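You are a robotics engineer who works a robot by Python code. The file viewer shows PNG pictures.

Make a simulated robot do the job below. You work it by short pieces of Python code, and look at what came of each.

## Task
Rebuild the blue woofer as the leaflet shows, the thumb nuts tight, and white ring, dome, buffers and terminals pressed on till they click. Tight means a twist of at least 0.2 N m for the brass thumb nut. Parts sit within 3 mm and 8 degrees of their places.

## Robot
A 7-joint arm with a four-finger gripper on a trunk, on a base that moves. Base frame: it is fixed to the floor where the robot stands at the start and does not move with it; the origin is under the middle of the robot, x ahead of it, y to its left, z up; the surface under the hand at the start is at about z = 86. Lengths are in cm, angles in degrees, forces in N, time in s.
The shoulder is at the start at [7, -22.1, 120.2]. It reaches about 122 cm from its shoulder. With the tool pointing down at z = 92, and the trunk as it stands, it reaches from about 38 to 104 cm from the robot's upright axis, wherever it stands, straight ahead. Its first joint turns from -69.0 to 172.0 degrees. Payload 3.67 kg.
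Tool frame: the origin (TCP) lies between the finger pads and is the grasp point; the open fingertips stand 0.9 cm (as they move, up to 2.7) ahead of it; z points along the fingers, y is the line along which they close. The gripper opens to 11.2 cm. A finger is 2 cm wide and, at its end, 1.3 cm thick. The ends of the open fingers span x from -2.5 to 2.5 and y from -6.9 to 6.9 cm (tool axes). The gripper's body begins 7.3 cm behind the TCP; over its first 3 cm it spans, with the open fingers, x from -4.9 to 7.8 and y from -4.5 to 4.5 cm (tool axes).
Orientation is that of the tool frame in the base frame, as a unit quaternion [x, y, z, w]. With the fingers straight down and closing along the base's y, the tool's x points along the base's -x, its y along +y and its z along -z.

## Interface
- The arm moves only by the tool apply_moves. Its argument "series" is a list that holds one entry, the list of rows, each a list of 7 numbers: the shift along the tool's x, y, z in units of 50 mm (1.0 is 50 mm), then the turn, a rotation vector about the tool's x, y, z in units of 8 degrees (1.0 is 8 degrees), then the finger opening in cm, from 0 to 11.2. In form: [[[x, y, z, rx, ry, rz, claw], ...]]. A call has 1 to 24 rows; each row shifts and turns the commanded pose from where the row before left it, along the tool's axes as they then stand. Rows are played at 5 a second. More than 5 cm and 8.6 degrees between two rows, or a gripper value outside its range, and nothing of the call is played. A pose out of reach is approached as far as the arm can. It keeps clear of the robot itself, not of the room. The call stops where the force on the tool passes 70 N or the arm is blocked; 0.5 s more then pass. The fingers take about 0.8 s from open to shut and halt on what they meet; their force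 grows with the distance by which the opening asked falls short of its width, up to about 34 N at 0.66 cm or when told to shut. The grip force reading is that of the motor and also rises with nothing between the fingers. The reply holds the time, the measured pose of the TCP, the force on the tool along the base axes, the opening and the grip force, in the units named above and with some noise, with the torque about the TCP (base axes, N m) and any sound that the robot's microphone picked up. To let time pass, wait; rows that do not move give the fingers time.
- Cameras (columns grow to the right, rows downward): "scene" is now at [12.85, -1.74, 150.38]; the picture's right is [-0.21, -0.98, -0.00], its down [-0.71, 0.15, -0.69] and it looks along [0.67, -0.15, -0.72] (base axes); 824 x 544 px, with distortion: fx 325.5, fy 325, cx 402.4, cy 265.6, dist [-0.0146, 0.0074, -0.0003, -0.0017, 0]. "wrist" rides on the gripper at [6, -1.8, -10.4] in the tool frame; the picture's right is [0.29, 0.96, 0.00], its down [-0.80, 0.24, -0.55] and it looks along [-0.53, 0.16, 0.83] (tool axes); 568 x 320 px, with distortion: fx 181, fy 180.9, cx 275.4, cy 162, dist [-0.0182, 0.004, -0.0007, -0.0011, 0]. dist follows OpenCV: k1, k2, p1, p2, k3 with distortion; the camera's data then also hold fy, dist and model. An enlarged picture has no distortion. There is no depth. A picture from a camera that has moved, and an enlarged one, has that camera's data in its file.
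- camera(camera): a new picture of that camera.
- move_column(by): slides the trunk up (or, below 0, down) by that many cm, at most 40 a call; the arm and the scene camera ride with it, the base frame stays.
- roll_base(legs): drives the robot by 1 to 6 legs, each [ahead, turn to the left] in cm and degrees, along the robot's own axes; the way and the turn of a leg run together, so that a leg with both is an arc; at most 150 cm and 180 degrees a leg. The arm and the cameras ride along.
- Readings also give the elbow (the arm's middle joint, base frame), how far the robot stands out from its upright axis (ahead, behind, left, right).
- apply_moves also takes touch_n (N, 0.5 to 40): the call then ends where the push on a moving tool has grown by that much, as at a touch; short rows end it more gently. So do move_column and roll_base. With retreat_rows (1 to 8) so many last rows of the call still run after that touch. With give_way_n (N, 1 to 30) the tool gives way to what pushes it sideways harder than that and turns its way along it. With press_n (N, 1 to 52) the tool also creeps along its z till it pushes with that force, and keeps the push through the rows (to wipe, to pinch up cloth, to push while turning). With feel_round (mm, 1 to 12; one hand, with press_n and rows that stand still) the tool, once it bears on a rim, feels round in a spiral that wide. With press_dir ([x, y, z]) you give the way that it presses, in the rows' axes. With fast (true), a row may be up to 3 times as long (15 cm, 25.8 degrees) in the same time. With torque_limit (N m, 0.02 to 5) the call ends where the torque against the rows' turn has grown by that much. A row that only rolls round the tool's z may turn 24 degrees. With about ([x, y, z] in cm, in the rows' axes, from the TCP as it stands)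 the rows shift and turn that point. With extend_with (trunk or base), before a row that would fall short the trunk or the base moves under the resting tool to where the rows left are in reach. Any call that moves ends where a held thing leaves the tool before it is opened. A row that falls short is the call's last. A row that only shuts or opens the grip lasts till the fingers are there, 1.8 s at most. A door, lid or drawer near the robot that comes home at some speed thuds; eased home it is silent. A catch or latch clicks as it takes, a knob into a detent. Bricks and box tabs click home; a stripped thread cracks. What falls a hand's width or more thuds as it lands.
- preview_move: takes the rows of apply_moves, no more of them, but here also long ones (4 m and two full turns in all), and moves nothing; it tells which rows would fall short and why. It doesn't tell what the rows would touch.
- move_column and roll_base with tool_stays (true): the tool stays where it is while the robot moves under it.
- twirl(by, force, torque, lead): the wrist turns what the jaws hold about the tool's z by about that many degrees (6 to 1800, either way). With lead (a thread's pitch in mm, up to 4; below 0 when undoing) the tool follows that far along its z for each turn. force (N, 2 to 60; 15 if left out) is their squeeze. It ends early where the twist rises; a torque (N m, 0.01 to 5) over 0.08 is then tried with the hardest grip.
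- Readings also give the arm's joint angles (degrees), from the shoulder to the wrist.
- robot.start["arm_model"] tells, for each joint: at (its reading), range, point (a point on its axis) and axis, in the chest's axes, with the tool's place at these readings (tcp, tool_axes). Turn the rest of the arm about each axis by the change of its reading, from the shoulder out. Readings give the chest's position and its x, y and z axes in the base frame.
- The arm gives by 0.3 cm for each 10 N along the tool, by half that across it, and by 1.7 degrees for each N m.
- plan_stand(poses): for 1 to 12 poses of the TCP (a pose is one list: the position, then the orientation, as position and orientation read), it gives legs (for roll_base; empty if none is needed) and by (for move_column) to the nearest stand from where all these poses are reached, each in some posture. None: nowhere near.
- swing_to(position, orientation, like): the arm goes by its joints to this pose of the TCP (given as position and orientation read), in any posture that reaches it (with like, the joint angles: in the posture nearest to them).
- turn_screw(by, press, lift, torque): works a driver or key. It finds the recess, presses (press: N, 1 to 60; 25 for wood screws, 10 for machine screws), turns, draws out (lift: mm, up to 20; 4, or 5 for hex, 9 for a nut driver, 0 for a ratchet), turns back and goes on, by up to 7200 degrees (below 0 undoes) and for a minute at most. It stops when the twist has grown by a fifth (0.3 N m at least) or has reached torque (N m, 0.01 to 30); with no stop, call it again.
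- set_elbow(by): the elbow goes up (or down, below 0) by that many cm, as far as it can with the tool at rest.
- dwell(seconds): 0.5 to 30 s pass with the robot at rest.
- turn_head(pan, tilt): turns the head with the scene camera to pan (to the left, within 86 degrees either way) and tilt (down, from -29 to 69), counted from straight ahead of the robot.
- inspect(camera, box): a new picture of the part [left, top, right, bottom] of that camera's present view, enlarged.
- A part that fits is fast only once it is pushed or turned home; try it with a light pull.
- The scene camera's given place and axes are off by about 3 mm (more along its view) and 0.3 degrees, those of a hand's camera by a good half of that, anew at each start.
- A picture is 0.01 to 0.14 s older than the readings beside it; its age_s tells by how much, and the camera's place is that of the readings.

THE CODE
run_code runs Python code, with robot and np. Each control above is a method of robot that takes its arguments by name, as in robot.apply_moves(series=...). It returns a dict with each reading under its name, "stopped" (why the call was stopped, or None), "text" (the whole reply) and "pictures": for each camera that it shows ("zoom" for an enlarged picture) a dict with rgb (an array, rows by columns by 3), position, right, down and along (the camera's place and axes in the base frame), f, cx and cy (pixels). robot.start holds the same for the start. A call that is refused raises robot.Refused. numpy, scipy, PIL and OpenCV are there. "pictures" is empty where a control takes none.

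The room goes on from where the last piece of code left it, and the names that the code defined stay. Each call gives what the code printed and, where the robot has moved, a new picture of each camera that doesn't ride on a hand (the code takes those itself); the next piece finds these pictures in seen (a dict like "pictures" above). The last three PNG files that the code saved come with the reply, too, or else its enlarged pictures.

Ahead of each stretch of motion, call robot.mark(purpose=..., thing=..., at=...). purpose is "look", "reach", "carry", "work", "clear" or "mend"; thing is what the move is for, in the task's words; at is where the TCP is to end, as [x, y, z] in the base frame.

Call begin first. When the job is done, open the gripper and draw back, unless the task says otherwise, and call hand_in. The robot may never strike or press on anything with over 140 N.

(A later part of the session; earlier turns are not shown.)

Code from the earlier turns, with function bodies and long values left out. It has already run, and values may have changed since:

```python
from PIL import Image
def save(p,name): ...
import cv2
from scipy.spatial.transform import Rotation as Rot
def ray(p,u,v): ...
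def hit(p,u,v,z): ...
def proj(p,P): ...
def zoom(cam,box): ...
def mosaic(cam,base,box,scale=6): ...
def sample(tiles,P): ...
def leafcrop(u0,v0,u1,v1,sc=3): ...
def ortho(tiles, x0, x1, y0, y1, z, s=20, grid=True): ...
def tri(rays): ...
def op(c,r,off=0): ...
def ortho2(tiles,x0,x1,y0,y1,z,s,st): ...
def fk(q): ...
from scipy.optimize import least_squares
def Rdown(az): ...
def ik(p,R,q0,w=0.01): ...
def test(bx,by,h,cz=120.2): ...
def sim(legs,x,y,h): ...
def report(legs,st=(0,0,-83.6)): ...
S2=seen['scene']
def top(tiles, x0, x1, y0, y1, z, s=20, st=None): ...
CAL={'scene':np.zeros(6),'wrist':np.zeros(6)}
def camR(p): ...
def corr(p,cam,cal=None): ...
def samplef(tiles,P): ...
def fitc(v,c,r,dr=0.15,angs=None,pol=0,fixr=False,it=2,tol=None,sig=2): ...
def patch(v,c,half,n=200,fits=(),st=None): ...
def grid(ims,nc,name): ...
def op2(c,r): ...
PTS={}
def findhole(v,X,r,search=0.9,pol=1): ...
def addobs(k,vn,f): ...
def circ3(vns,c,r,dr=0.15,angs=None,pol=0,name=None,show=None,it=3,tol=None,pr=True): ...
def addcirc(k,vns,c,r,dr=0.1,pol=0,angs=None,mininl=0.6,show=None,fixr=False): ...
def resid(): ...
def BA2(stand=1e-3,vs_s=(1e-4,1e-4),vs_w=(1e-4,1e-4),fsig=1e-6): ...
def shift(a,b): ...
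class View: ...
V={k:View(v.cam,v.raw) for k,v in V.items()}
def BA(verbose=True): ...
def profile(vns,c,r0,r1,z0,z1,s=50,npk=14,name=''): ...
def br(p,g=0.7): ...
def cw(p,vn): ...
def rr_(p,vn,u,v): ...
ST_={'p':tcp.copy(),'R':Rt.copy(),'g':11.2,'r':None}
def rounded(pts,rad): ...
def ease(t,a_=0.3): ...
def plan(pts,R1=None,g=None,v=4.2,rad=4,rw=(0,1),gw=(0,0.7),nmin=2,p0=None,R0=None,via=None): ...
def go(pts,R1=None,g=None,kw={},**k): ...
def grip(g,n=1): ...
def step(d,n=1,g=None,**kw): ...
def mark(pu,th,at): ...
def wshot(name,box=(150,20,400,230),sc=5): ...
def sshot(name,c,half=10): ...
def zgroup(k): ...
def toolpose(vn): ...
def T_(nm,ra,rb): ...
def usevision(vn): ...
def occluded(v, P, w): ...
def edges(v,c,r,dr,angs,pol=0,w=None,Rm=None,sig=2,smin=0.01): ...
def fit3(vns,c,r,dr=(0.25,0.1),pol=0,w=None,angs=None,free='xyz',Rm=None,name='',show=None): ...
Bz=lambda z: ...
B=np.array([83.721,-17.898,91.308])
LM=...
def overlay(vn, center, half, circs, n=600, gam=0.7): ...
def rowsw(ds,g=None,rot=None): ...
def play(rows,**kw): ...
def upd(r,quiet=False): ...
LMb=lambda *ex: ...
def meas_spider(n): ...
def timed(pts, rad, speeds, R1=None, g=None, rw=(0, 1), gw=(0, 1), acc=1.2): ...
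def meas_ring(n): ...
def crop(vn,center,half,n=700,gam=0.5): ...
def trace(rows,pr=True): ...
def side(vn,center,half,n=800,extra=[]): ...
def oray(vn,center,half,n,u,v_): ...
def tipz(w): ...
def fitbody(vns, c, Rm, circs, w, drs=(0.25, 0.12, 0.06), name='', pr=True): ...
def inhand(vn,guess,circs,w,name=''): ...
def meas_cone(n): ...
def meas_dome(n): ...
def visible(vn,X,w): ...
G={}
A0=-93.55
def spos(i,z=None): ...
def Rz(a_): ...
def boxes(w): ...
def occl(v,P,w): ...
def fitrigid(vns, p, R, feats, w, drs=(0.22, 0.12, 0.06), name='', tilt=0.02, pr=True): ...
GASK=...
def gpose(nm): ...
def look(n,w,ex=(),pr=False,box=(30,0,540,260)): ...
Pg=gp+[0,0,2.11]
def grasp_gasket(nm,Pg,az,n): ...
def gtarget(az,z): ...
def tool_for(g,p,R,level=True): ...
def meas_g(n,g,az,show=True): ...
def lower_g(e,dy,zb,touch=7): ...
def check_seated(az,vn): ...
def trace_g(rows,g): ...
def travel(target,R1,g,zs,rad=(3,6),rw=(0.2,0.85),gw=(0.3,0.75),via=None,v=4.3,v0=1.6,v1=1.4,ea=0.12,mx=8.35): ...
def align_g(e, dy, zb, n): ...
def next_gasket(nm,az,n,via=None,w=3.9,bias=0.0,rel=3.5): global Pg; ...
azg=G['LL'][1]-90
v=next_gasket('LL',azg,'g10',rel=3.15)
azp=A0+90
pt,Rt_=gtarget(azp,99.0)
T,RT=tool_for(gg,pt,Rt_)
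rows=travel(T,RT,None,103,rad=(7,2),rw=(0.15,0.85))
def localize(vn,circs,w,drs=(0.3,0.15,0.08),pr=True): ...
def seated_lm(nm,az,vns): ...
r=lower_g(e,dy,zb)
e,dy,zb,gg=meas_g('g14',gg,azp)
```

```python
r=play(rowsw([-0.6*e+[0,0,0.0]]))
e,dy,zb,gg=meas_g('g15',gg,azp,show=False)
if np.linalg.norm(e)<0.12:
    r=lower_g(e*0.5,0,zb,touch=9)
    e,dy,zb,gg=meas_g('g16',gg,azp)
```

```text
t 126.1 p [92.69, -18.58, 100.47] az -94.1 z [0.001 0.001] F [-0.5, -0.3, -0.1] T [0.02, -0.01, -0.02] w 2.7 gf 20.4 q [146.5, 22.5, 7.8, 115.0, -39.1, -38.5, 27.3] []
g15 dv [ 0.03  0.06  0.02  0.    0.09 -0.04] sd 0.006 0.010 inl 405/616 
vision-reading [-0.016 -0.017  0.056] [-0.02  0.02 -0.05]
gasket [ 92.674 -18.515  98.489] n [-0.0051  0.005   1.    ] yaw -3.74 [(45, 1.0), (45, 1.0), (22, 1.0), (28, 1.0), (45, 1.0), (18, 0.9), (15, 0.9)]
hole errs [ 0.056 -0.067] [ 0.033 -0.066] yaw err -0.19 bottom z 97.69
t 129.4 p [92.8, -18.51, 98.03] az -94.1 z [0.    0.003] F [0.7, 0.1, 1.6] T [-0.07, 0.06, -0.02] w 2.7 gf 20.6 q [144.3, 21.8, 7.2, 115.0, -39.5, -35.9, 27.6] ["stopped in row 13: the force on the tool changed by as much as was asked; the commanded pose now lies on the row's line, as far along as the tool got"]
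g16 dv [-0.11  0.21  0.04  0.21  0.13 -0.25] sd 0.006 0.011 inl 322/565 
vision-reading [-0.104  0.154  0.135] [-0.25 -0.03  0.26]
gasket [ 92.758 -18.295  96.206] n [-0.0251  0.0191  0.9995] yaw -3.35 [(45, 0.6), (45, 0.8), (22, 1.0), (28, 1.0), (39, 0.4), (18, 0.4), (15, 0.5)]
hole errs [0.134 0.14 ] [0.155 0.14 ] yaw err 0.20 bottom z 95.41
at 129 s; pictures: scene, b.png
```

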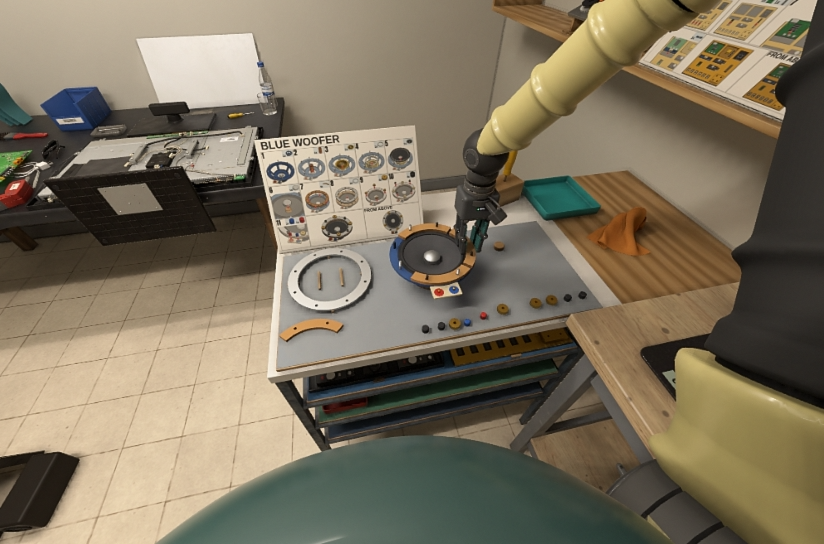

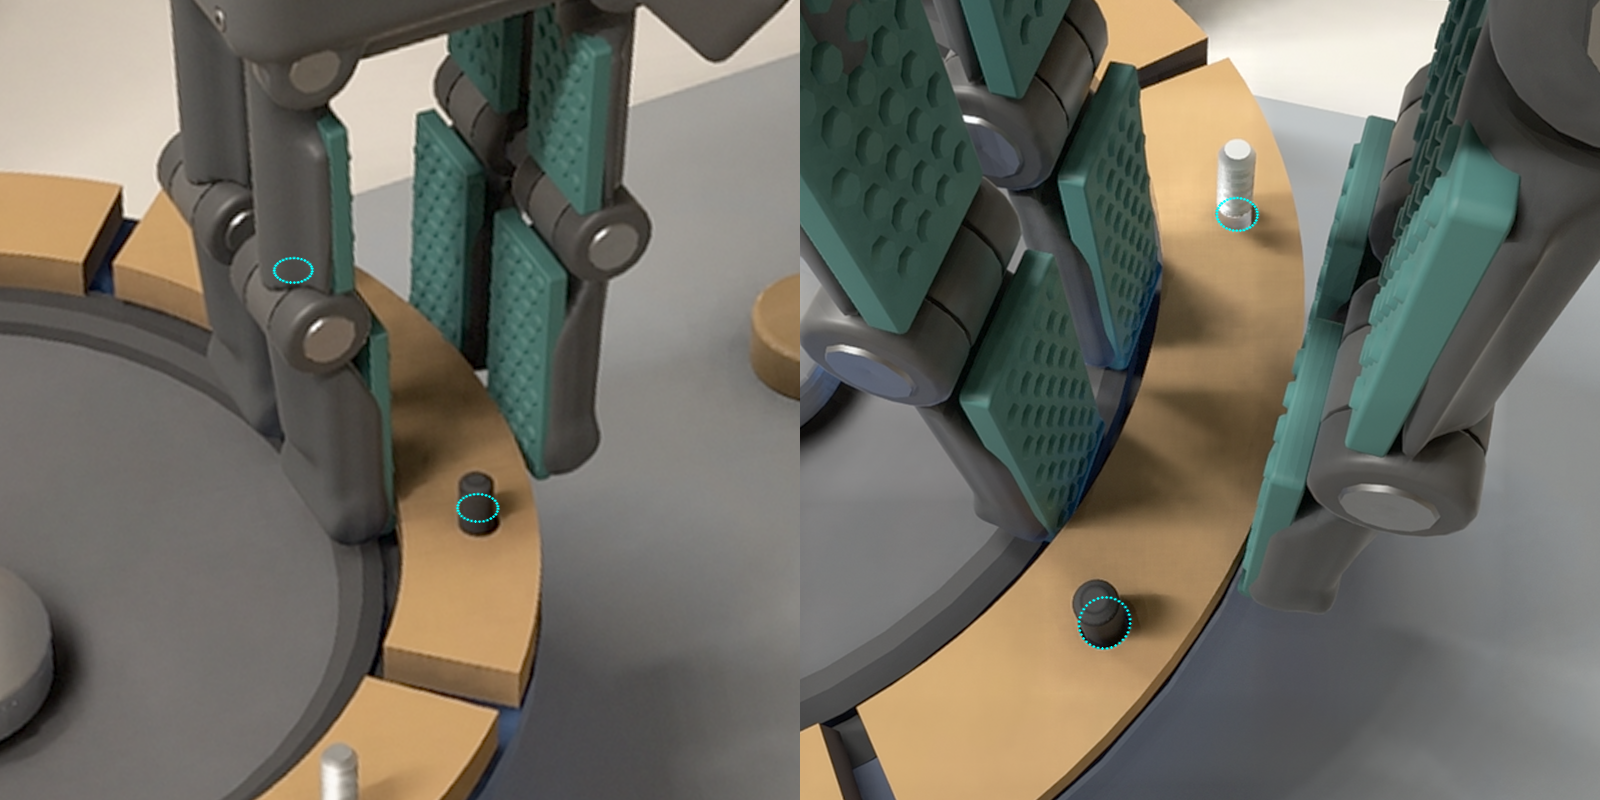

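```python
ims=[]
for k,r_,vs in [('buf1',0.57,['c1','w3']),('buf2',0.57,['c1','w3']),('tblue',0.47,['c1','g7','s3']),('tred',0.47,['c1','s3'])]:
    f=fit3(vs,PTS[k]+[0,0.12,0],r_,dr=(0.12,0.05),pol=-1,free='xyzr',name=k); PTS[k]=f[0]; LM[k]=(f[0],f[1],-1)
    ims+= [overlay(v_,f[0],1.2,[(f[0],f[1])],200) for v_ in vs]
for k in ('buf3','buf4'): LM[k]=(PTS[k],0.569,-1)
f=fit3(['k5','g12','g15','t'],[106.3,-13.9,88.5],1.4,dr=(0.4,0.15,0.06),free='xyzr',name='peg'); ims+=[overlay(v_,f[0],2.2,[(f[0],f[1])],200) for v_ in ['g12','t']]
POST={}
for k in ('red','blue'):
    f=fit3(['c1','w3','g9'],PTS[k]+[0,0,0.8],0.16,dr=(0.08,0.04),free='xyzr',name='post '+k); POST[k]=f[0]; ims+=[overlay(v_,PTS[k]+[0,0,0.5],1.2,[(PTS[k]+[0,0,0.8],0.16),(PTS[k],0.3)],200) for v_ in ['c1','s3']]
grid(ims,8,'a.png')
for i in range(1,8,2): LM['pin%d'%i]=(spos(i),0.148,0)
def spin_search(v,circs,w):
    sm=[ci for ci in circs if np.linalg.norm(np.array(ci[0])[:2]-B[:2])>3]; ds=np.arange(-2.0,2.01,0.1); sc=np.zeros(len(ds)); o,R=v.pose(); tl=v.t
    for ci in sm:
        c,r=np.array(ci[0]),ci[1]; q=c-o
        if q@R[:,2]<0.45*np.linalg.norm(q) or occluded(v,c[None],w)[0] or np.linalg.norm(c[:2]-B[:2])>16: continue
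        an=np.radians(np.arange(0,360,15)); D=np.stack([np.cos(an),np.sin(an),0*an],-1)
        cs=np.array([B+Rz(d)@(c-B) for d in ds]); 
        a_,ok1=samplef(tl,cs[:,None]+D[None]*(r+0.03)); b_,ok2=samplef(tl,cs[:,None]+D[None]*(r-0.03))
        g=np.sqrt(np.linalg.norm(np.log(np.clip(a_,0,None)+10)-np.log(np.clip(b_,0,None)+10),axis=2)*(ok1&ok2)); s=g.mean(1); sc+=s-s.mean()
    return ds[np.argmax(sc-0.02*ds**2)],sc.max()
_loc=localize
def localize(vn,circs,w,pr=False):
    import io,contextlib
    v=V[vn]
    with contextlib.redirect_stdout(io.StringIO()): _loc(vn,circs,w,drs=(0.3,0.15))
    d,s=spin_search(v,circs,w)
    if s>0.08 and abs(d)>0.15:
        o,R=v.pose(); o=B+Rz(-d)@(o-B); R=Rz(-d)@R; Rn=camR(v.raw[0]); v.dv=np.r_[Rn.T@(o-v.raw[0]['position']),np.degrees(Rot.from_matrix(Rn.T@R).as_rotvec())]-CAL['wrist']
    print('spin %.1f (%.2f)'%(d,s),end=' '); _loc(vn,circs,w,drs=(0.1,0.06),pr=pr)
for n in ('g12','g13','g14','g15','g16'):
    V[n].dv=np.zeros(6); localize(n,LMb(),2.7,pr=(n=='g16')); print(toolpose(n)[0])
```

```text
buf1 [ 77.233 -33.709  88.612] r 0.570  n [90, 90] inl 1.00
buf2 [ 80.924 -33.936  88.611] r 0.571  n [90, 90] inl 1.00
tblue [ 86.873 -34.595  88.597] r 0.478  n [90, 90, 79] inl 0.87
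tred [ 91.232 -33.872  88.602] r 0.473  n [90, 57] inl 0.88
peg [105.825 -13.884  88.679] r 1.320  n [40, 65, 63, 7] inl 0.51
post red [ 81.274 -29.751  95.687] r 0.141  n [90, 90, 80] inl 0.77
post blue [ 84.709 -29.929  95.71 ] r 0.194  n [90, 90, 81] inl 0.69
spin -0.2 (1.39) g12 dv [-0.04 -0.07 -0.01 -0.    0.03  0.04] sd 0.005 0.008 inl 482/670 
[ 92.3503 -18.6623 100.9644]
spin -0.5 (0.57) g13 dv [-0.17  0.22  0.05  0.11  0.37 -0.32] sd 0.005 0.011 inl 384/600 
[ 92.5029 -18.2195 100.6049]
spin -0.3 (0.80) g14 dv [-0.09  0.03  0.15  0.08  0.11 -0.16] sd 0.006 0.009 inl 402/645 
[ 92.6637 -18.5994 100.4026]
spin 1.2 (0.78) g15 dv [ 0.2  -0.01  0.01  0.02 -0.53  0.87] sd 0.008 0.022 inl 235/428 
[ 92.584  -18.6655 100.4618]
spin 0.0 (0.32) g16 dv [-0.13  0.23  0.02  0.23  0.13 -0.27] sd 0.005 0.010 inl 391/625 [(10.37, 21, 0.027, 0.3), (1.1, 7, 0.05, 0.3), (0.35, 10, -0.045, 0.2), (0.35, 21, 0.033, 0.3), (0.35, 24, -0.003, 0.8), (0.35, 20, -0.018, 0.5), (0.35, 24, -0.035, 0.4), (0.35, 24, -0.021, 0.6), (0.35, 24, -0.009, 0.8), (7.98, 104, -0.004, 0.6), (10.39, 72, -0.004, 0.7), (6.98, 63, 0.001, 1.0), (7.69, 64, 0.007, 0.8), (0.2, 17, 0.012, 0.5), (0.2, 22, -0.013, 0.6), (0.2, 21, 0.004, 0.2), (1.97, 17, -0.003, 0.6), (0.15, 23, -0.024, 0.4), (0.15, 24, -0.016, 0.5), (0.15, 23, 0.002, 0.6)]
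[ 92.7207 -18.3473  98.1927]
at 129 s; pictures: a.png
```

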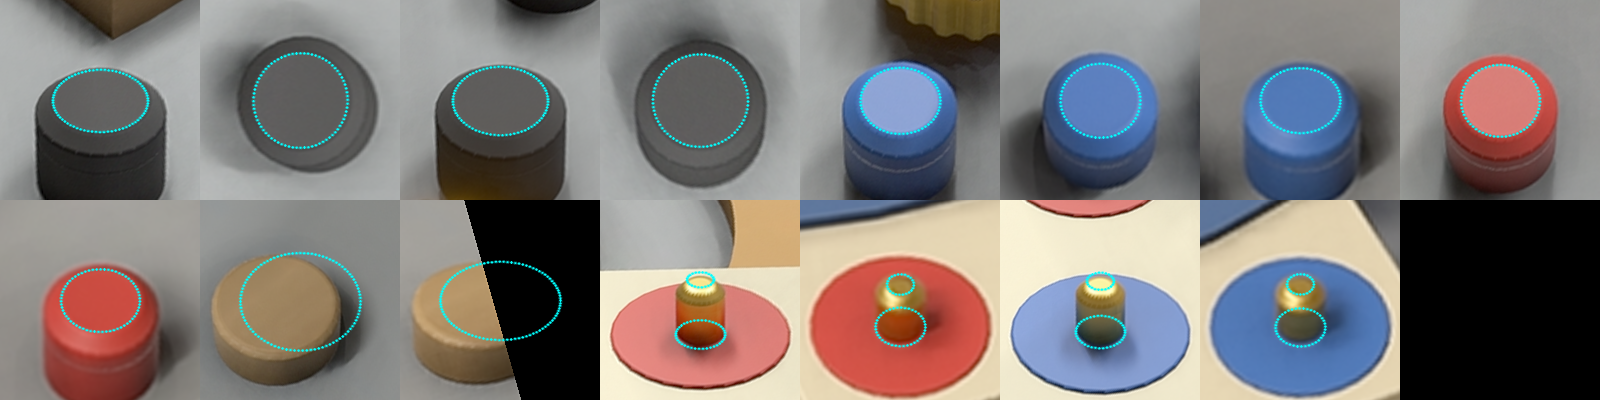

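```python
V['t']=View('scene',mosaic('scene',S2,[275,215,540,345]))
def chk(vn='t',keys=('red','blue','flange','ridge1','ridge2','dome','h1','h4','h6','nut1','nut2','stud0','stud4','stud6')):
    for k in keys:
        if k not in LM: continue
        ci=LM[k]; f=fitc(V[vn],ci[0],ci[1],min(0.2,0.4*ci[1]),angs=ci[3] if len(ci)>3 else None,pol=ci[2],fixr=True)
        if f: print(k,(f['c']-ci[0])[:2].round(3),'%.2f'%f['inl'],end=' | ')
    print()
chk()
cs=[(ci[0],ci[1]) for k,ci in LM.items()]
grid([overlay('t',Bz(95),13,cs,900),overlay('g16',Bz(95),11,cs,900)],2,'a.png')
```

```text
red [-0.013 -0.005] 1.00 | blue [-0.015 -0.009] 1.00 | flange [-0.004  0.   ] 0.75 | ridge1 [-0.044 -0.193] 0.78 | ridge2 [0.06 0.01] 0.22 | dome [ 0.051 -0.073] 0.54 | h1 [-0.003 -0.002] 1.00 | h4 [0.    0.008] 1.00 | h6 [-0.001  0.007] 1.00 | nut1 [0.008 0.001] 1.00 | nut2 [ 0.003 -0.004] 1.00 | stud0 [-0.021 -0.016] 0.74 | stud4 [ 0.005 -0.004] 0.75 | stud6 [0.004 0.021] 0.88 |
at 129 s; pictures: a.png
```

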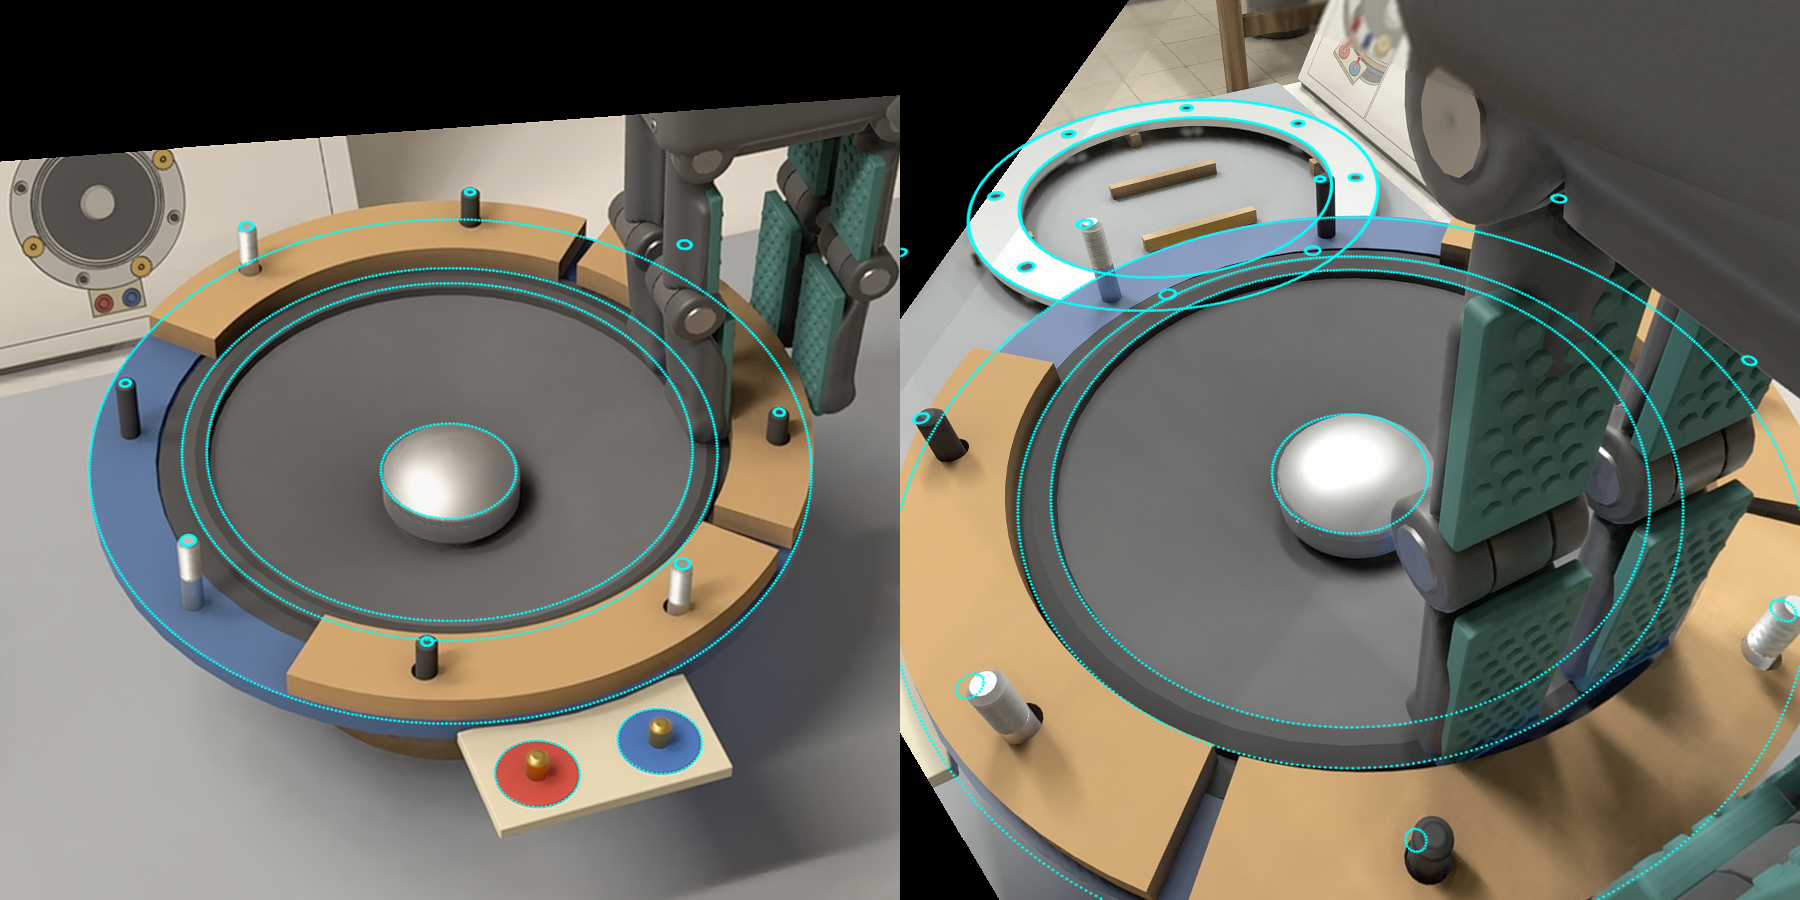

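```python
from scipy.ndimage import map_coordinates
from scipy.optimize import minimize
def flat(v):
    if not hasattr(v,'gx'):
        f=181*4; o,R=v.pose(); U,W_=np.meshgrid(np.arange(2272),np.arange(1120)); P=o+np.stack([(U-1100)/f,(W_-648)/f,np.ones_like(U)],-1)@R.T*20
        im=np.zeros((1120,2272,3),np.float32)
        for t in v.t[::-1]:
            # homography from the flat view to the tile
            if 'dist' in t:
                uv=proj(t,P).astype(np.float32); im=cv2.remap(np.asarray(t['rgb']).astype(np.float32),uv[...,0],uv[...,1],cv2.INTER_CUBIC); continue
            k=t['f']/f; M=np.array([[k,0,t['cx']-1100*k],[0,k,t['cy']-648*k]]); a_=cv2.warpAffine(np.asarray(t['rgb']).astype(np.float32),M,(2272,1120),flags=cv2.INTER_LINEAR|cv2.WARP_INVERSE_MAP)
            m=cv2.warpAffine(np.pad(np.ones(np.array(t['rgb'].shape[:2])-6,np.float32),3),M,(2272,1120),flags=cv2.INTER_NEAREST|cv2.WARP_INVERSE_MAP)>0; im[m]=a_[m]
        v.flat=np.clip(im,0,255).astype(np.uint8); L=cv2.GaussianBlur(np.log(np.clip(im,0,None)+15),(0,0),1.3); gx=np.gradient(L,axis=1); gy=np.gradient(L,axis=0)
        j=np.argmax(gx**2+gy**2,axis=2)[...,None]; gx=np.take_along_axis(gx,j,2)[...,0]; gy=np.take_along_axis(gy,j,2)[...,0]
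        m=np.hypot(gx,gy); nrm=cv2.dilate(m,np.ones((5,5)))+0.008; s=(m/nrm)**2/(m+1e-9)
        v.gx=(gx*s).astype(np.float32); v.gy=(gy*s).astype(np.float32)
    return v
def localize(vn,circs,w,pr=False):
    v=flat(V[vn]); v.dv=np.zeros(6); Rn=camR(v.raw[0]); Pn=np.array(v.raw[0]['position']); X=[]; T=[]; Wt=[]
    for ci in circs:
        c,r=np.array(ci[0]),ci[1]; an=np.radians(ci[3] if len(ci)>3 else np.arange(0,360,20 if r<0.25 else 15 if r<2 else 5)); D=np.stack([np.cos(an),np.sin(an),0*an],-1)
        X.append(c+r*D); T.append(c+r*D+0.01*np.cross([0,0,1.],D))
    X=np.concatenate(X); T=np.concatenate(T)
    def pj(dv,X):
        c=CAL['wrist']+dv; q=(X-Pn-Rn@c[:3])@(Rn@Rot.from_rotvec(np.radians(c[3:])).as_matrix()); return q[:,:2]/q[:,2:]*724+[1100,648],q[:,2]
    u,z=pj(np.zeros(6),X); ok=(z>3)&(u[:,0]>30)&(u[:,0]<2240)&(u[:,1]>30)&(u[:,1]<1090)&~occluded(v,X,w)
    X,T,u=X[ok],T[ok],u[ok]; t=pj(np.zeros(6),T)[0]-u; t/=np.linalg.norm(t,axis=1,keepdims=True); J=np.stack([(pj(0.01*np.eye(6)[k],X)[0]-u)/0.01 for k in range(6)],-1)
    sg=np.array([0.085]*3+[0.07]*3); rng=np.random.default_rng(0)
    def score(D):
        uv=u[None]+np.einsum('nik,mk->mni',J,D); a_=np.clip(np.rint(uv[...,0]).astype(int),0,2271); b_=np.clip(np.rint(uv[...,1]).astype(int),0,1119)
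        gx,gy=v.gx[b_,a_],v.gy[b_,a_]; gn=abs(gx*t[:,1]-gy*t[:,0]); gt=abs(gx*t[:,0]+gy*t[:,1])
        return np.clip(gn-1.5*gt,0,None).sum(1)-3*((D/sg)**2).sum(1)/2
    D=rng.normal(size=(12000,6))*sg*1.15; s=score(D)
    for k in (0.35,0.18,0.08):
        top_=D[np.argsort(-s)[:60]]; D=np.r_[top_,np.repeat(top_,60,0)+rng.normal(size=(3600,6))*sg*k]; s=score(D)
    v.dv=D[s.argmax()].copy(); d0=v.dv.copy(); print('score %.0f/%d'%(s.max(),len(X)),end=' ')
    _loc(vn,circs,w,drs=(0.05,),pr=pr)
LM.pop('dome')
import time; t0=time.time()
for n in ('g12','g13','g14','g15','g16','g9','g8','d5'):
    old=toolpose(n)[0]; localize(n,LMb(),2.7); print('   ',toolpose(n)[0],old)
print(time.time()-t0)
cs=[(ci[0],ci[1]) for k,ci in LM.items()]
grid([overlay('g13',Bz(95),11,cs,900),overlay('g16',Bz(95),11,cs,900)],2,'a.png')
```

```text
score 240/544 g12 dv [-0.04 -0.07 -0.02 -0.01  0.03  0.05] sd 0.004 0.008 inl 481/632 
    [ 92.3525 -18.6688 100.9636] [ 92.3503 -18.6623 100.9644]
score 220/526 g13 dv [-0.04  0.02 -0.07  0.06  0.09  0.08] sd 0.005 0.008 inl 466/615 
    [ 92.4823 -18.4537 100.5967] [ 92.5029 -18.2195 100.6049]
score 221/528 g14 dv [-0.05 -0.09  0.06  0.03 -0.01 -0.01] sd 0.005 0.009 inl 459/622 
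    [ 92.6775 -18.7357 100.415 ] [ 92.6637 -18.5994 100.4026]
score 223/527 g15 dv [ 0.03  0.01  0.01 -0.01  0.08  0.02] sd 0.005 0.009 inl 474/629 
    [ 92.6219 -18.6313 100.4771] [ 92.584  -18.6655 100.4618]
score 191/474 g16 dv [ 0.04 -0.03 -0.03  0.03 -0.06 -0.  ] sd 0.004 0.009 inl 413/597 
    [ 92.6331 -18.5771  98.1093] [ 92.7207 -18.3473  98.1927]
score 77/172 g9 dv [-0.08  0.13  0.04 -0.08 -0.06 -0.01] sd 0.010 0.031 inl 216/234 
    [ 83.0511 -26.7076  98.1073] [ 83.0412 -26.7361  98.0946]
score 100/199 g8 dv [ 0.02 -0.03 -0.05 -0.03 -0.18 -0.01] sd 0.009 0.027 inl 236/259 
    [ 83.1343 -26.7524 100.7474] [ 83.1396 -26.7495 100.7434]
score 159/338 d5 dv [-0.06  0.05 -0.08  0.12 -0.06 -0.06] sd 0.005 0.019 inl 363/405 
    [ 83.6387 -17.8852  96.2953] [ 83.6401 -17.885   96.2945]
50.66651749610901
at 129 s; pictures: a.png
```

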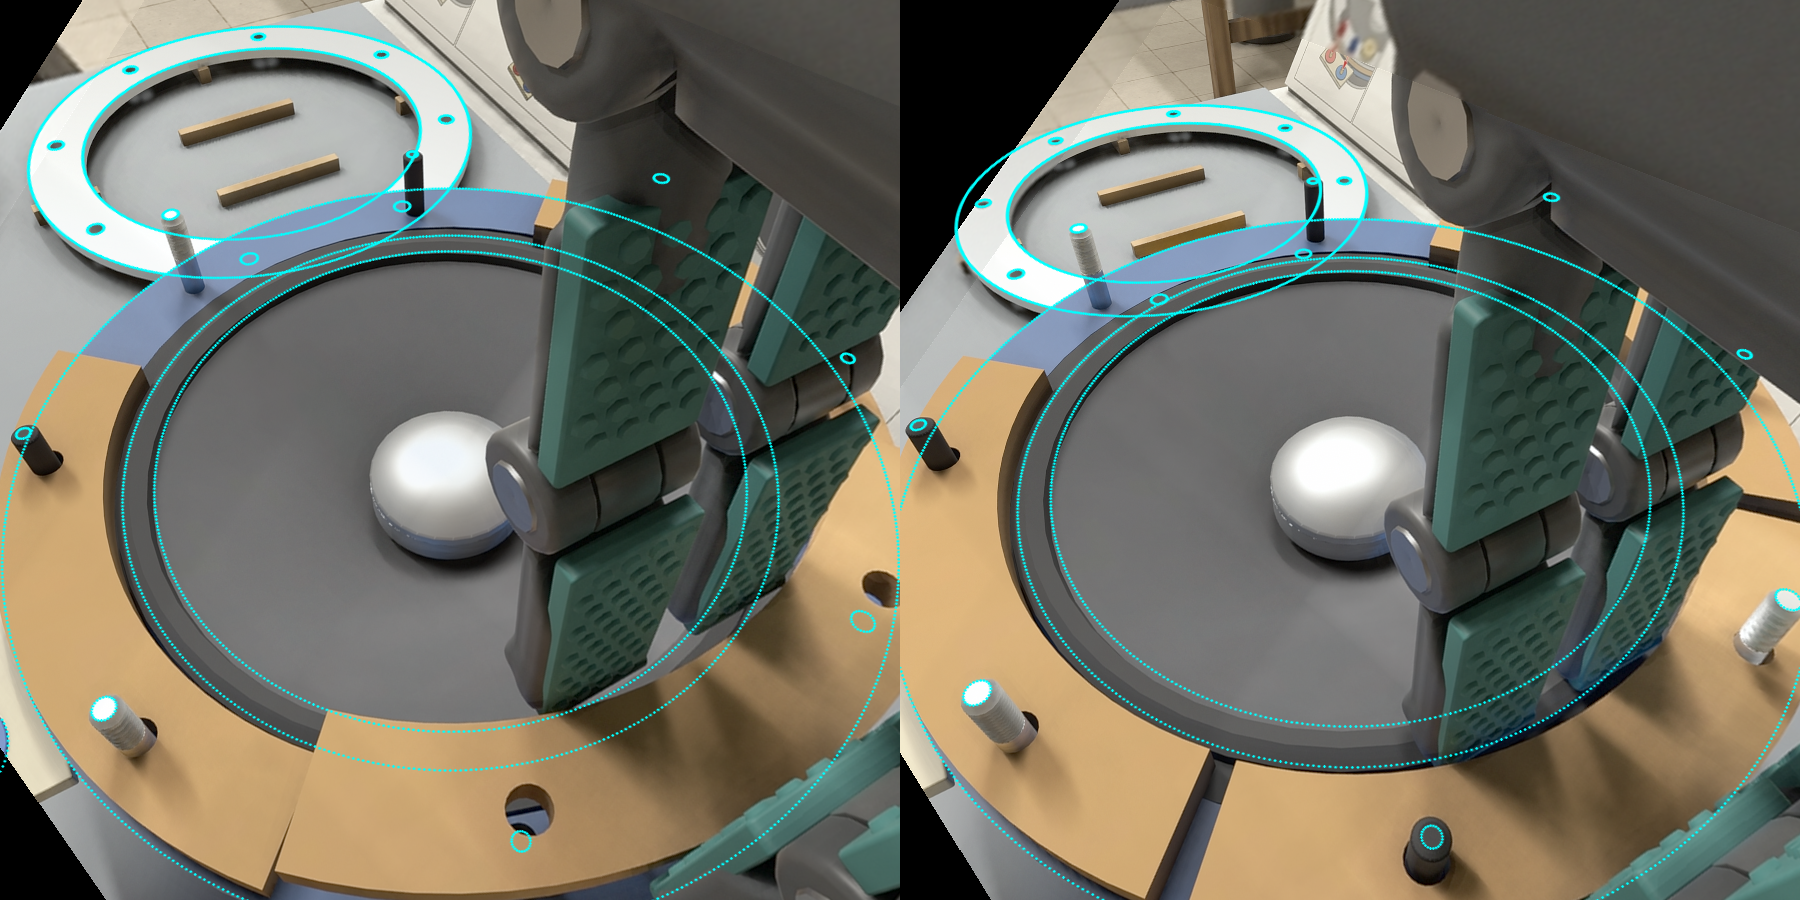

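```python
usevision('g16')
azg=G['UL'][1]+90-360
v=next_gasket('UL',azg,'g17',w=3.5,bias=0.12)
sshot('t',Bz(96),11); save(zoom('scene',[375,205,495,295]),'c.png'); save(zoom('wrist',[170,40,420,200]),'a.png')
```

```text
vision-reading [-0.063 -0.221 -0.056] [ 0.18  0.02 -0.31]
t 130.6 p [92.77, -18.54, 98.0] az -94.1 z [-0.003  0.003] F [-0.4, -0.5, 0.9] T [-0.03, 0.09, 0.02] w 3.5 gf 0.3 q [144.3, 21.8, 7.2, 115.1, -39.4, -35.9, 27.6] ['mean force: [0.23, 0.18, 0.8]']
16
t 135.3 p [52.72, -26.22, 91.34] az 176.3 z [-0.002 -0.004] F [-0.1, 0.6, -0.4] T [-0.01, -0.02, 0.0] w 3.5 gf 0.1 q [138.7, -13.8, 30.3, 115.4, -24.7, -24.6, 144.7] []
score 117/177 g17 dv [ 0.14  0.01 -0.03  0.01 -0.07  0.09] sd 0.010 0.029 inl 214/215 
vision-reading [-0.133 -0.003 -0.024] [-0.13  0.12 -0.11]
[-0.1522 -0.0747  1.0569]
at 135 s; pictures: scene, c.png, a.png
```

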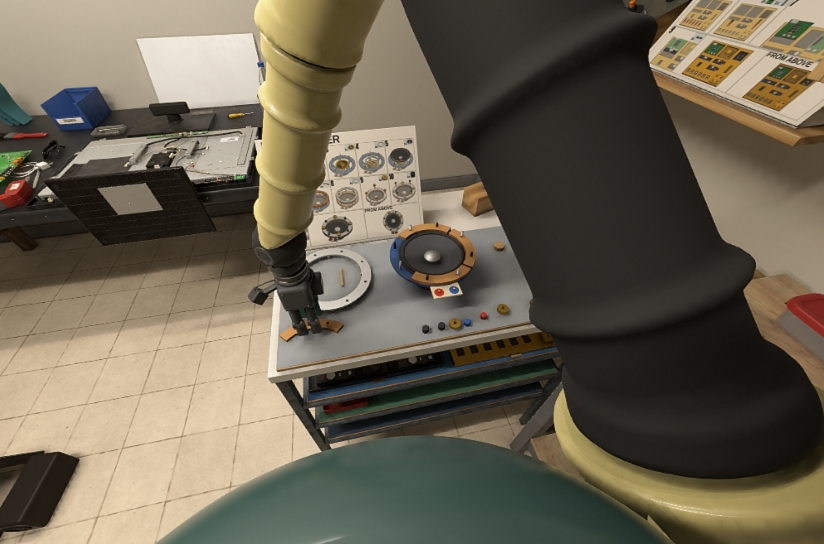

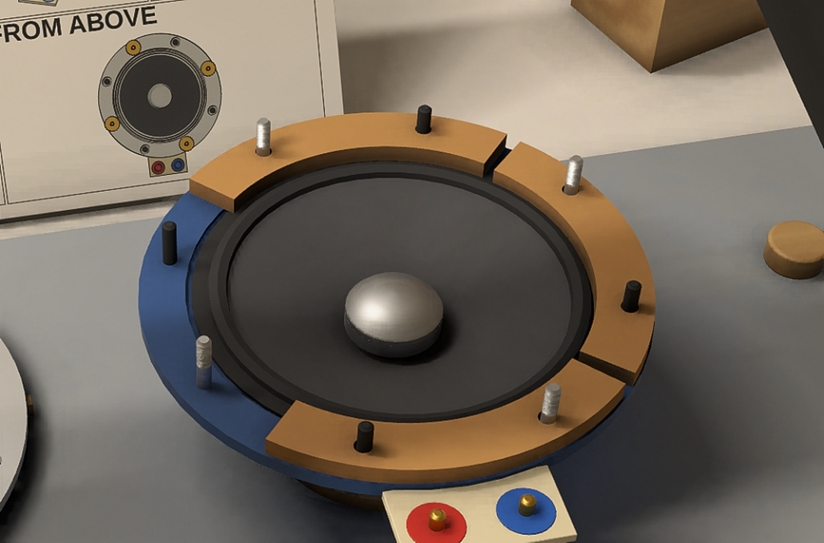

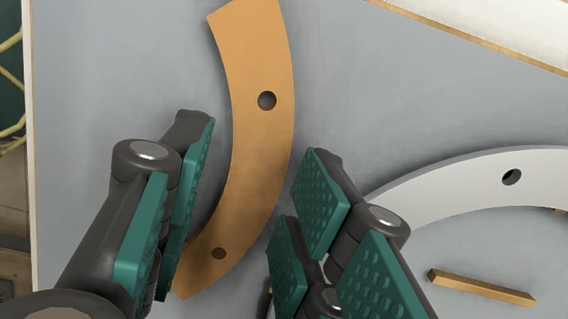

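```python
gg=grasp_gasket('UL',Pg,azg,'g18')
azp=A0+270; pt,Rt_=gtarget(azp,99.0); T,RT=tool_for(gg,pt,Rt_)
mark('carry','gasket',T-[0,0,2.9])
rows=travel(T,RT,None,103,rad=(6,2),rw=(0.2,0.88)); print(len(rows))
r=play(rows)
e,dy,zb,gg=meas_g('g19',gg,azp)
```

```text
t 137.5 p [52.77, -25.98, 90.35] az 176.4 z [0.004 0.002] F [0.4, -0.3, -0.2] T [0.0, -0.01, 0.02] w 2.71 gf 18.9 q [137.7, -14.2, 29.9, 115.2, -26.9, -23.9, 146.6] ['mean force: [-0.09, 0.02, 0.57]']
score 84/130 g18 dv [-0.04 -0.06 -0.07  0.02 -0.16  0.  ] sd 0.028 0.050 inl 164/168 
vision-reading [0.005 0.064 0.066] [ 0.07 -0.06 -0.1 ]
gasket [ 52.805 -25.882  88.176] n [ 0.0023 -0.0075  1.    ] yaw 86.34 [(45, 1.0), (45, 1.0), (29, 1.0), (21, 1.0)]
in tool [-0.014  0.031  2.208] [-0.005 -0.005 -1.   ]
18
t 141.7 p [74.86, -17.34, 101.13] az -93.5 z [ 0.003 -0.006] F [0.1, 0.4, 0.3] T [0.0, 0.02, -0.01] w 2.71 gf 19.5 q [134.3, 25.5, 36.1, 113.6, -57.7, -52.0, 57.5] []
score 175/331 g19 dv [ 0.01  0.01 -0.03 -0.01 -0.07  0.08] sd 0.007 0.018 inl 369/427 
vision-reading [-0.011  0.023 -0.029] [-0.21 -0.11  0.  ]
gasket [ 74.812 -17.327  98.94 ] n [-0.0061  0.0101  0.9999] yaw 176.52 [(45, 1.0), (45, 0.9), (28, 1.0), (21, 1.0), (45, 1.0), (45, 0.9), (22, 0.8), (28, 0.9)]
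hole errs [0.013 0.01 ] [0.004 0.01 ] yaw err 0.07 bottom z 98.14
at 142 s; pictures: scene, b.png
```

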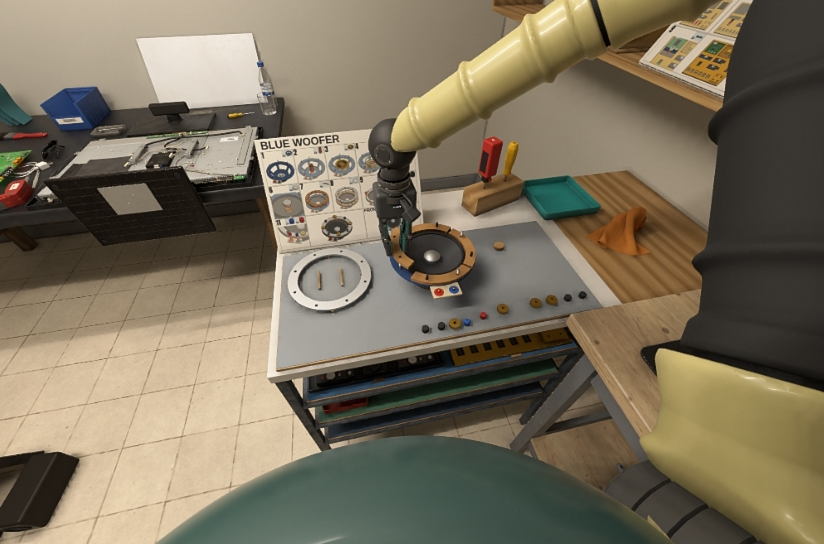

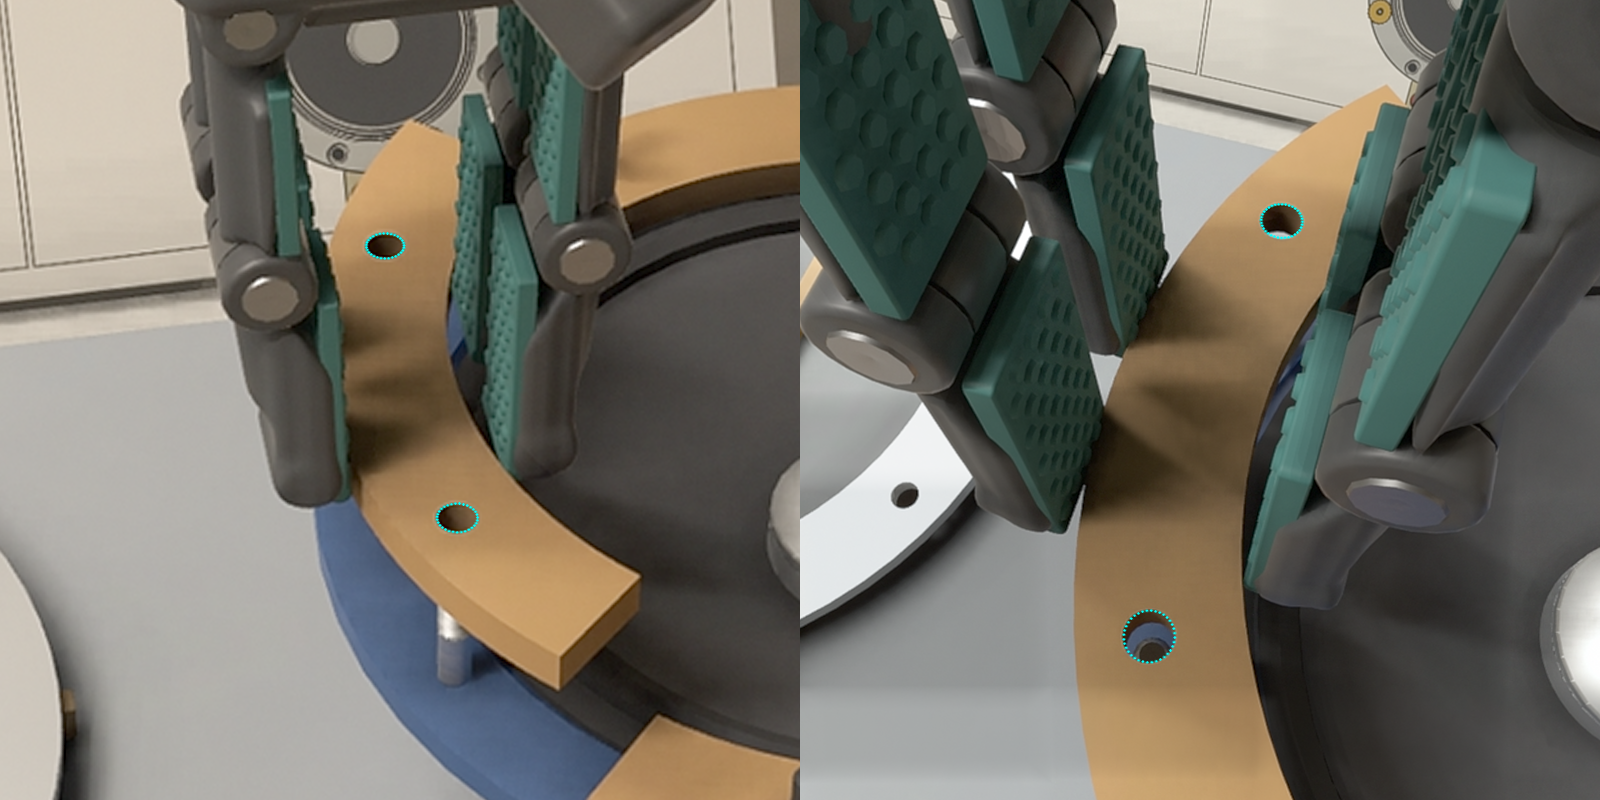

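```python
r=lower_g(e*0,0,zb,touch=8)
LM.pop('flange')
e,dy,zb,gg=meas_g('g20',gg,azp)
GC=LM['gout'][0].copy()
im=profile(['p1','p2','g1','g17','g19','s3'],GC,7.4,11,87.1,89.0,s=100,name='clamp ring',npk=8); Image.fromarray(im).save('a.png')
hz=[np.degrees(np.arctan2(*(PTS['h%d'%i]-GC)[1::-1])) for i in range(1,9)]; print(np.round(hz,2),[round(np.linalg.norm((PTS['h%d'%i]-GC)[:2]),3) for i in range(1,9)])
```

```text
t 144.7 p [74.9, -17.36, 98.13] az -93.7 z [ 0.006 -0.   ] F [1.9, 1.2, 5.5] T [0.26, -0.03, -0.07] w 2.71 gf 19.9 q [132.2, 24.6, 34.9, 113.9, -60.2, -49.1, 59.3] []
score 172/290 g20 dv [ 0.03  0.05 -0.04  0.14 -0.03  0.15] sd 0.005 0.014 inl 365/410 
vision-reading [0.036 0.024 0.218] [ 0.25 -0.01 -0.11]
gasket [ 74.868 -17.316  95.956] n [-0.0192  0.0046  0.9998] yaw 176.43 [(44, 0.6), (45, 0.8), (28, 0.9), (21, 1.0), (38, 0.6), (45, 0.6), (22, 0.8), (28, 1.0)]
hole errs [0.073 0.025] [0.077 0.025] yaw err -0.02 bottom z 95.16
clamp ring [(7.66, 88.05, 0.17), (7.8, 88.28, 0.19), (7.9, 87.63, 0.16), (7.96, 88.16, 0.2), (7.99, 87.51, 0.16), (7.99, 88.63, 0.23), (8.08, 87.36, 0.16), (10.4, 88.62, 0.21)]
[  18.95  -26.05  -71.07 -116.05 -161.06  153.95  108.94   63.93] [np.float64(9.296), np.float64(9.296), np.float64(9.292), np.float64(9.296), np.float64(9.294), np.float64(9.29), np.float64(9.292), np.float64(9.29)]
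at 145 s; pictures: scene, b.png, a.png
```

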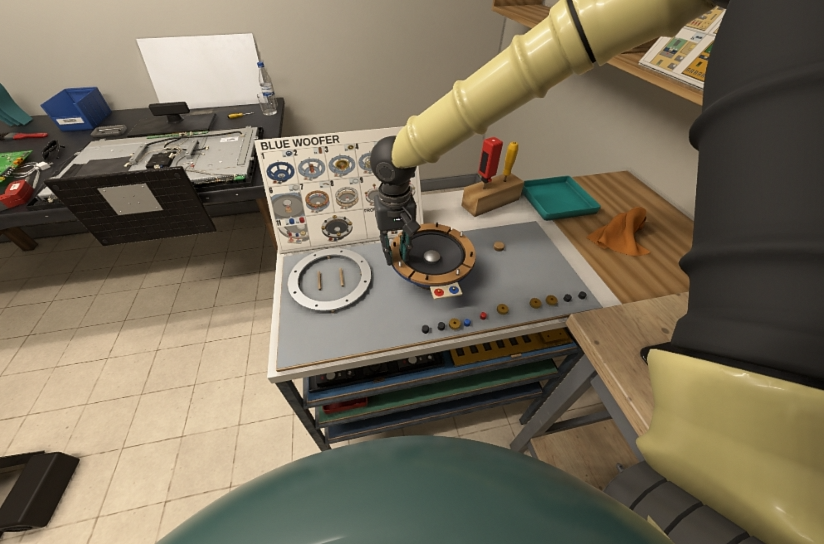

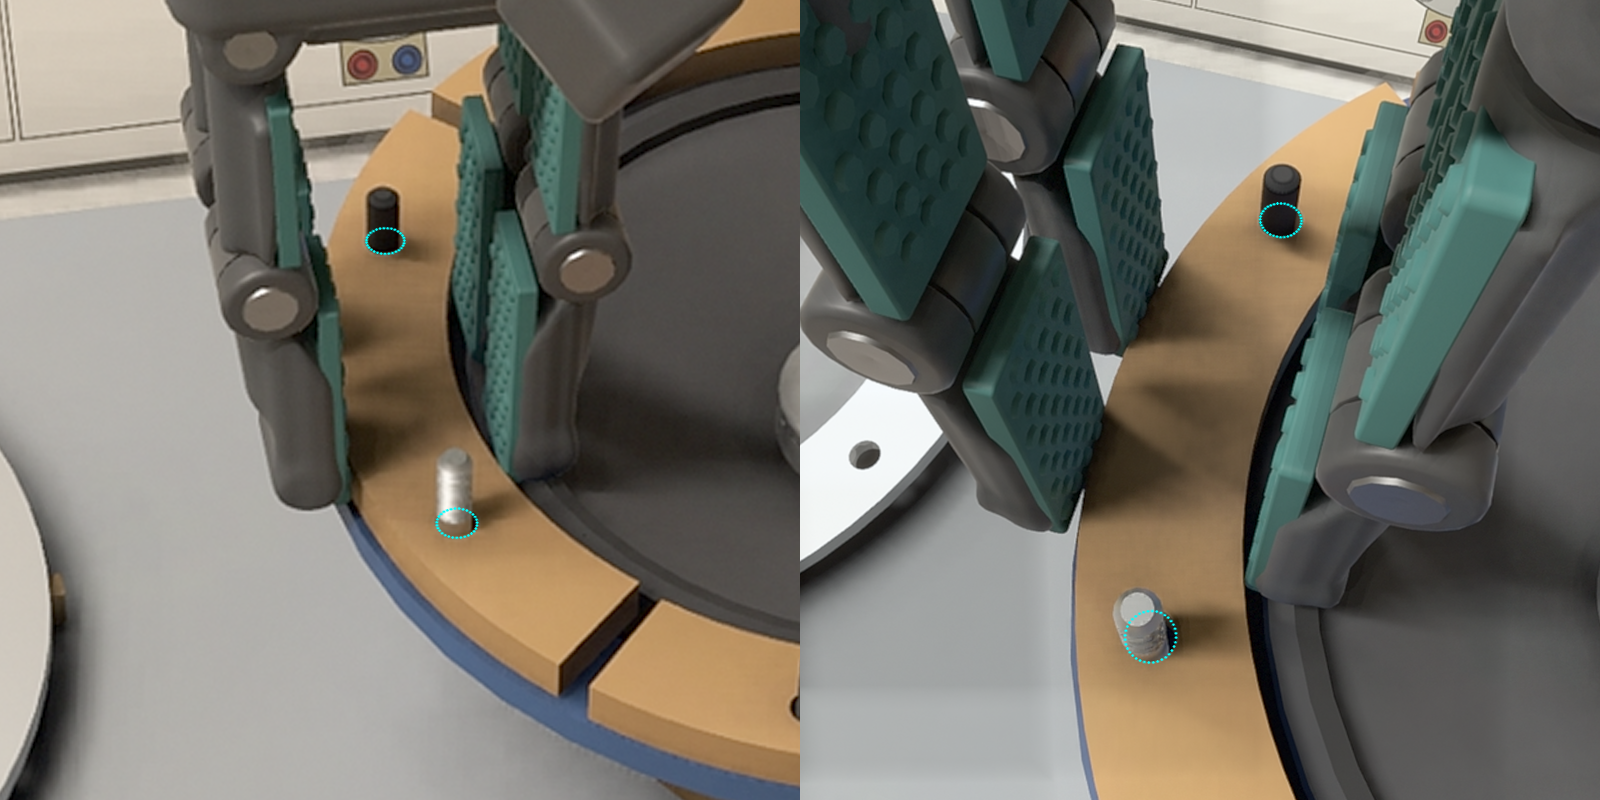

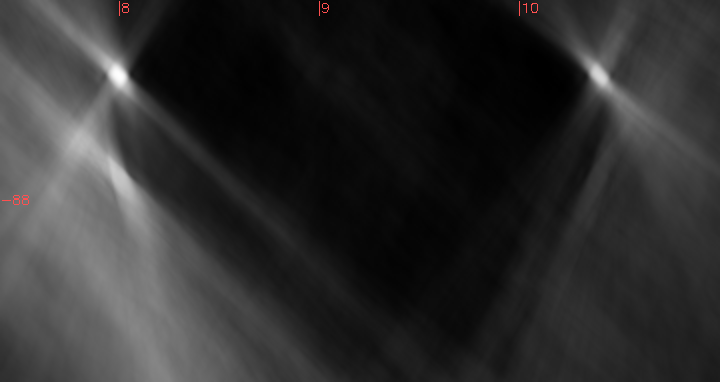

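```python
p=ST_['p'].copy(); mark('clear','gasket',[p[0],p[1],102]); grip(3.5)
ga=A0+135; Pr=GC+Rz(ga)@[8.98,0,0]; Pr[2]=88.07+2.56; azr=ga-90
mark('reach','clamp ring',Pr)
rows=travel(Pr+[0,0,1.2],Rdown(azr),4.0,102.5,rad=(2.0,4),rw=(0.2,0.9)); o=trace(rows)
assert all((z>98.1) or i<3 or (a_>10.9) for i,(z,a_,b_) in enumerate(o)),o
r=play(rows); v=look('a1',4.0); print(ST_['p']-Pr)
sshot('t',Bz(96),11); save(zoom('scene',[375,205,495,295]),'c.png'); save(v.full,'a.png')
for az in (A0,A0+90,A0+180,A0+270): seated_lm('gasket',az,['t'])
```

```text
t 145.7 p [74.85, -17.35, 98.1] az -93.6 z [0.004 0.001] F [-0.1, -0.2, 0.4] T [0.0, 0.02, -0.04] w 3.49 gf 0.1 q [132.3, 24.5, 34.9, 113.9, -60.2, -49.0, 59.3] ['mean force: [0.17, -0.36, 0.62]']
[ 74.9 -17.3  98.9] w 3.5 tip z 96.3 r 6.3..12.2
[ 74.9 -17.3 100.8] w 3.5 tip z 98.2 r 6.3..12.2
[ 73.5 -15.9 102.5] w 3.5 tip z 99.9 r 7.1..14.0
[ 70.8 -12.9 102.5] w 3.6 tip z 99.9 r 9.9..17.8
[ 68.   -9.8 102.5] w 3.7 tip z 99.9 r 13.7..21.7
[ 65.6  -7.2 100.8] w 3.8 tip z 98.2 r 17.2..25.0
[65.2 -6.9 97.1] w 3.9 tip z 94.5 r 17.8..25.4
[65.2 -6.9 94.4] w 4.0 tip z 91.9 r 18.1..25.2
[65.2 -6.9 92.6] w 4.0 tip z 90.0 r 18.3..25.0
[65.2 -6.9 91.8] w 4.0 tip z 89.3 r 18.3..25.0
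t 148.2 p [65.13, -7.18, 91.56] az -48.3 z [ 0.    -0.004] F [0.5, -0.2, 0.6] T [-0.03, 0.0, -0.02] w 3.92 gf 0.0 q [115.5, 16.9, 46.1, 95.2, -63.7, -55.4, 15.3] []
score 171/239 a1 dv [-0.02 -0.07 -0.04  0.    0.01  0.1 ] sd 0.007 0.023 inl 299/303 
vision-reading [-0.093 -0.188 -0.188] [-0.18 -0.03  0.2 ]
[-0.1258 -0.2768  0.9311]
gasket expected [ 83.17 -26.81  95.91] [ 83.117 -26.792  95.946] n [ 0.0006 -0.0018  1.    ] yaw -93.86 [(41, 1.0), (41, 1.0), (34, 0.8), (41, 0.8)]
gasket expected [ 92.63 -18.45  95.91] [ 92.622 -18.466  95.873] n [0.0035 0.0009 1.    ] yaw -3.31 [(41, 0.9), (41, 1.0), (44, 0.7), (41, 0.9)]
gasket expected [84.27 -8.99 95.91] [84.273 -9.07  95.996] n [ 0.0004 -0.002   1.    ] yaw 86.73 [(41, 0.8), (41, 1.0), (44, 0.7), (41, 0.8)]
gasket expected [ 74.81 -17.35  95.91] [ 74.841 -17.4    96.025] n [0.0001 0.0009 1.    ] yaw 176.38 [(41, 0.9), (41, 1.0), (39, 0.7), (38, 0.8)]
at 148 s; pictures: scene, c.png, a.png
```

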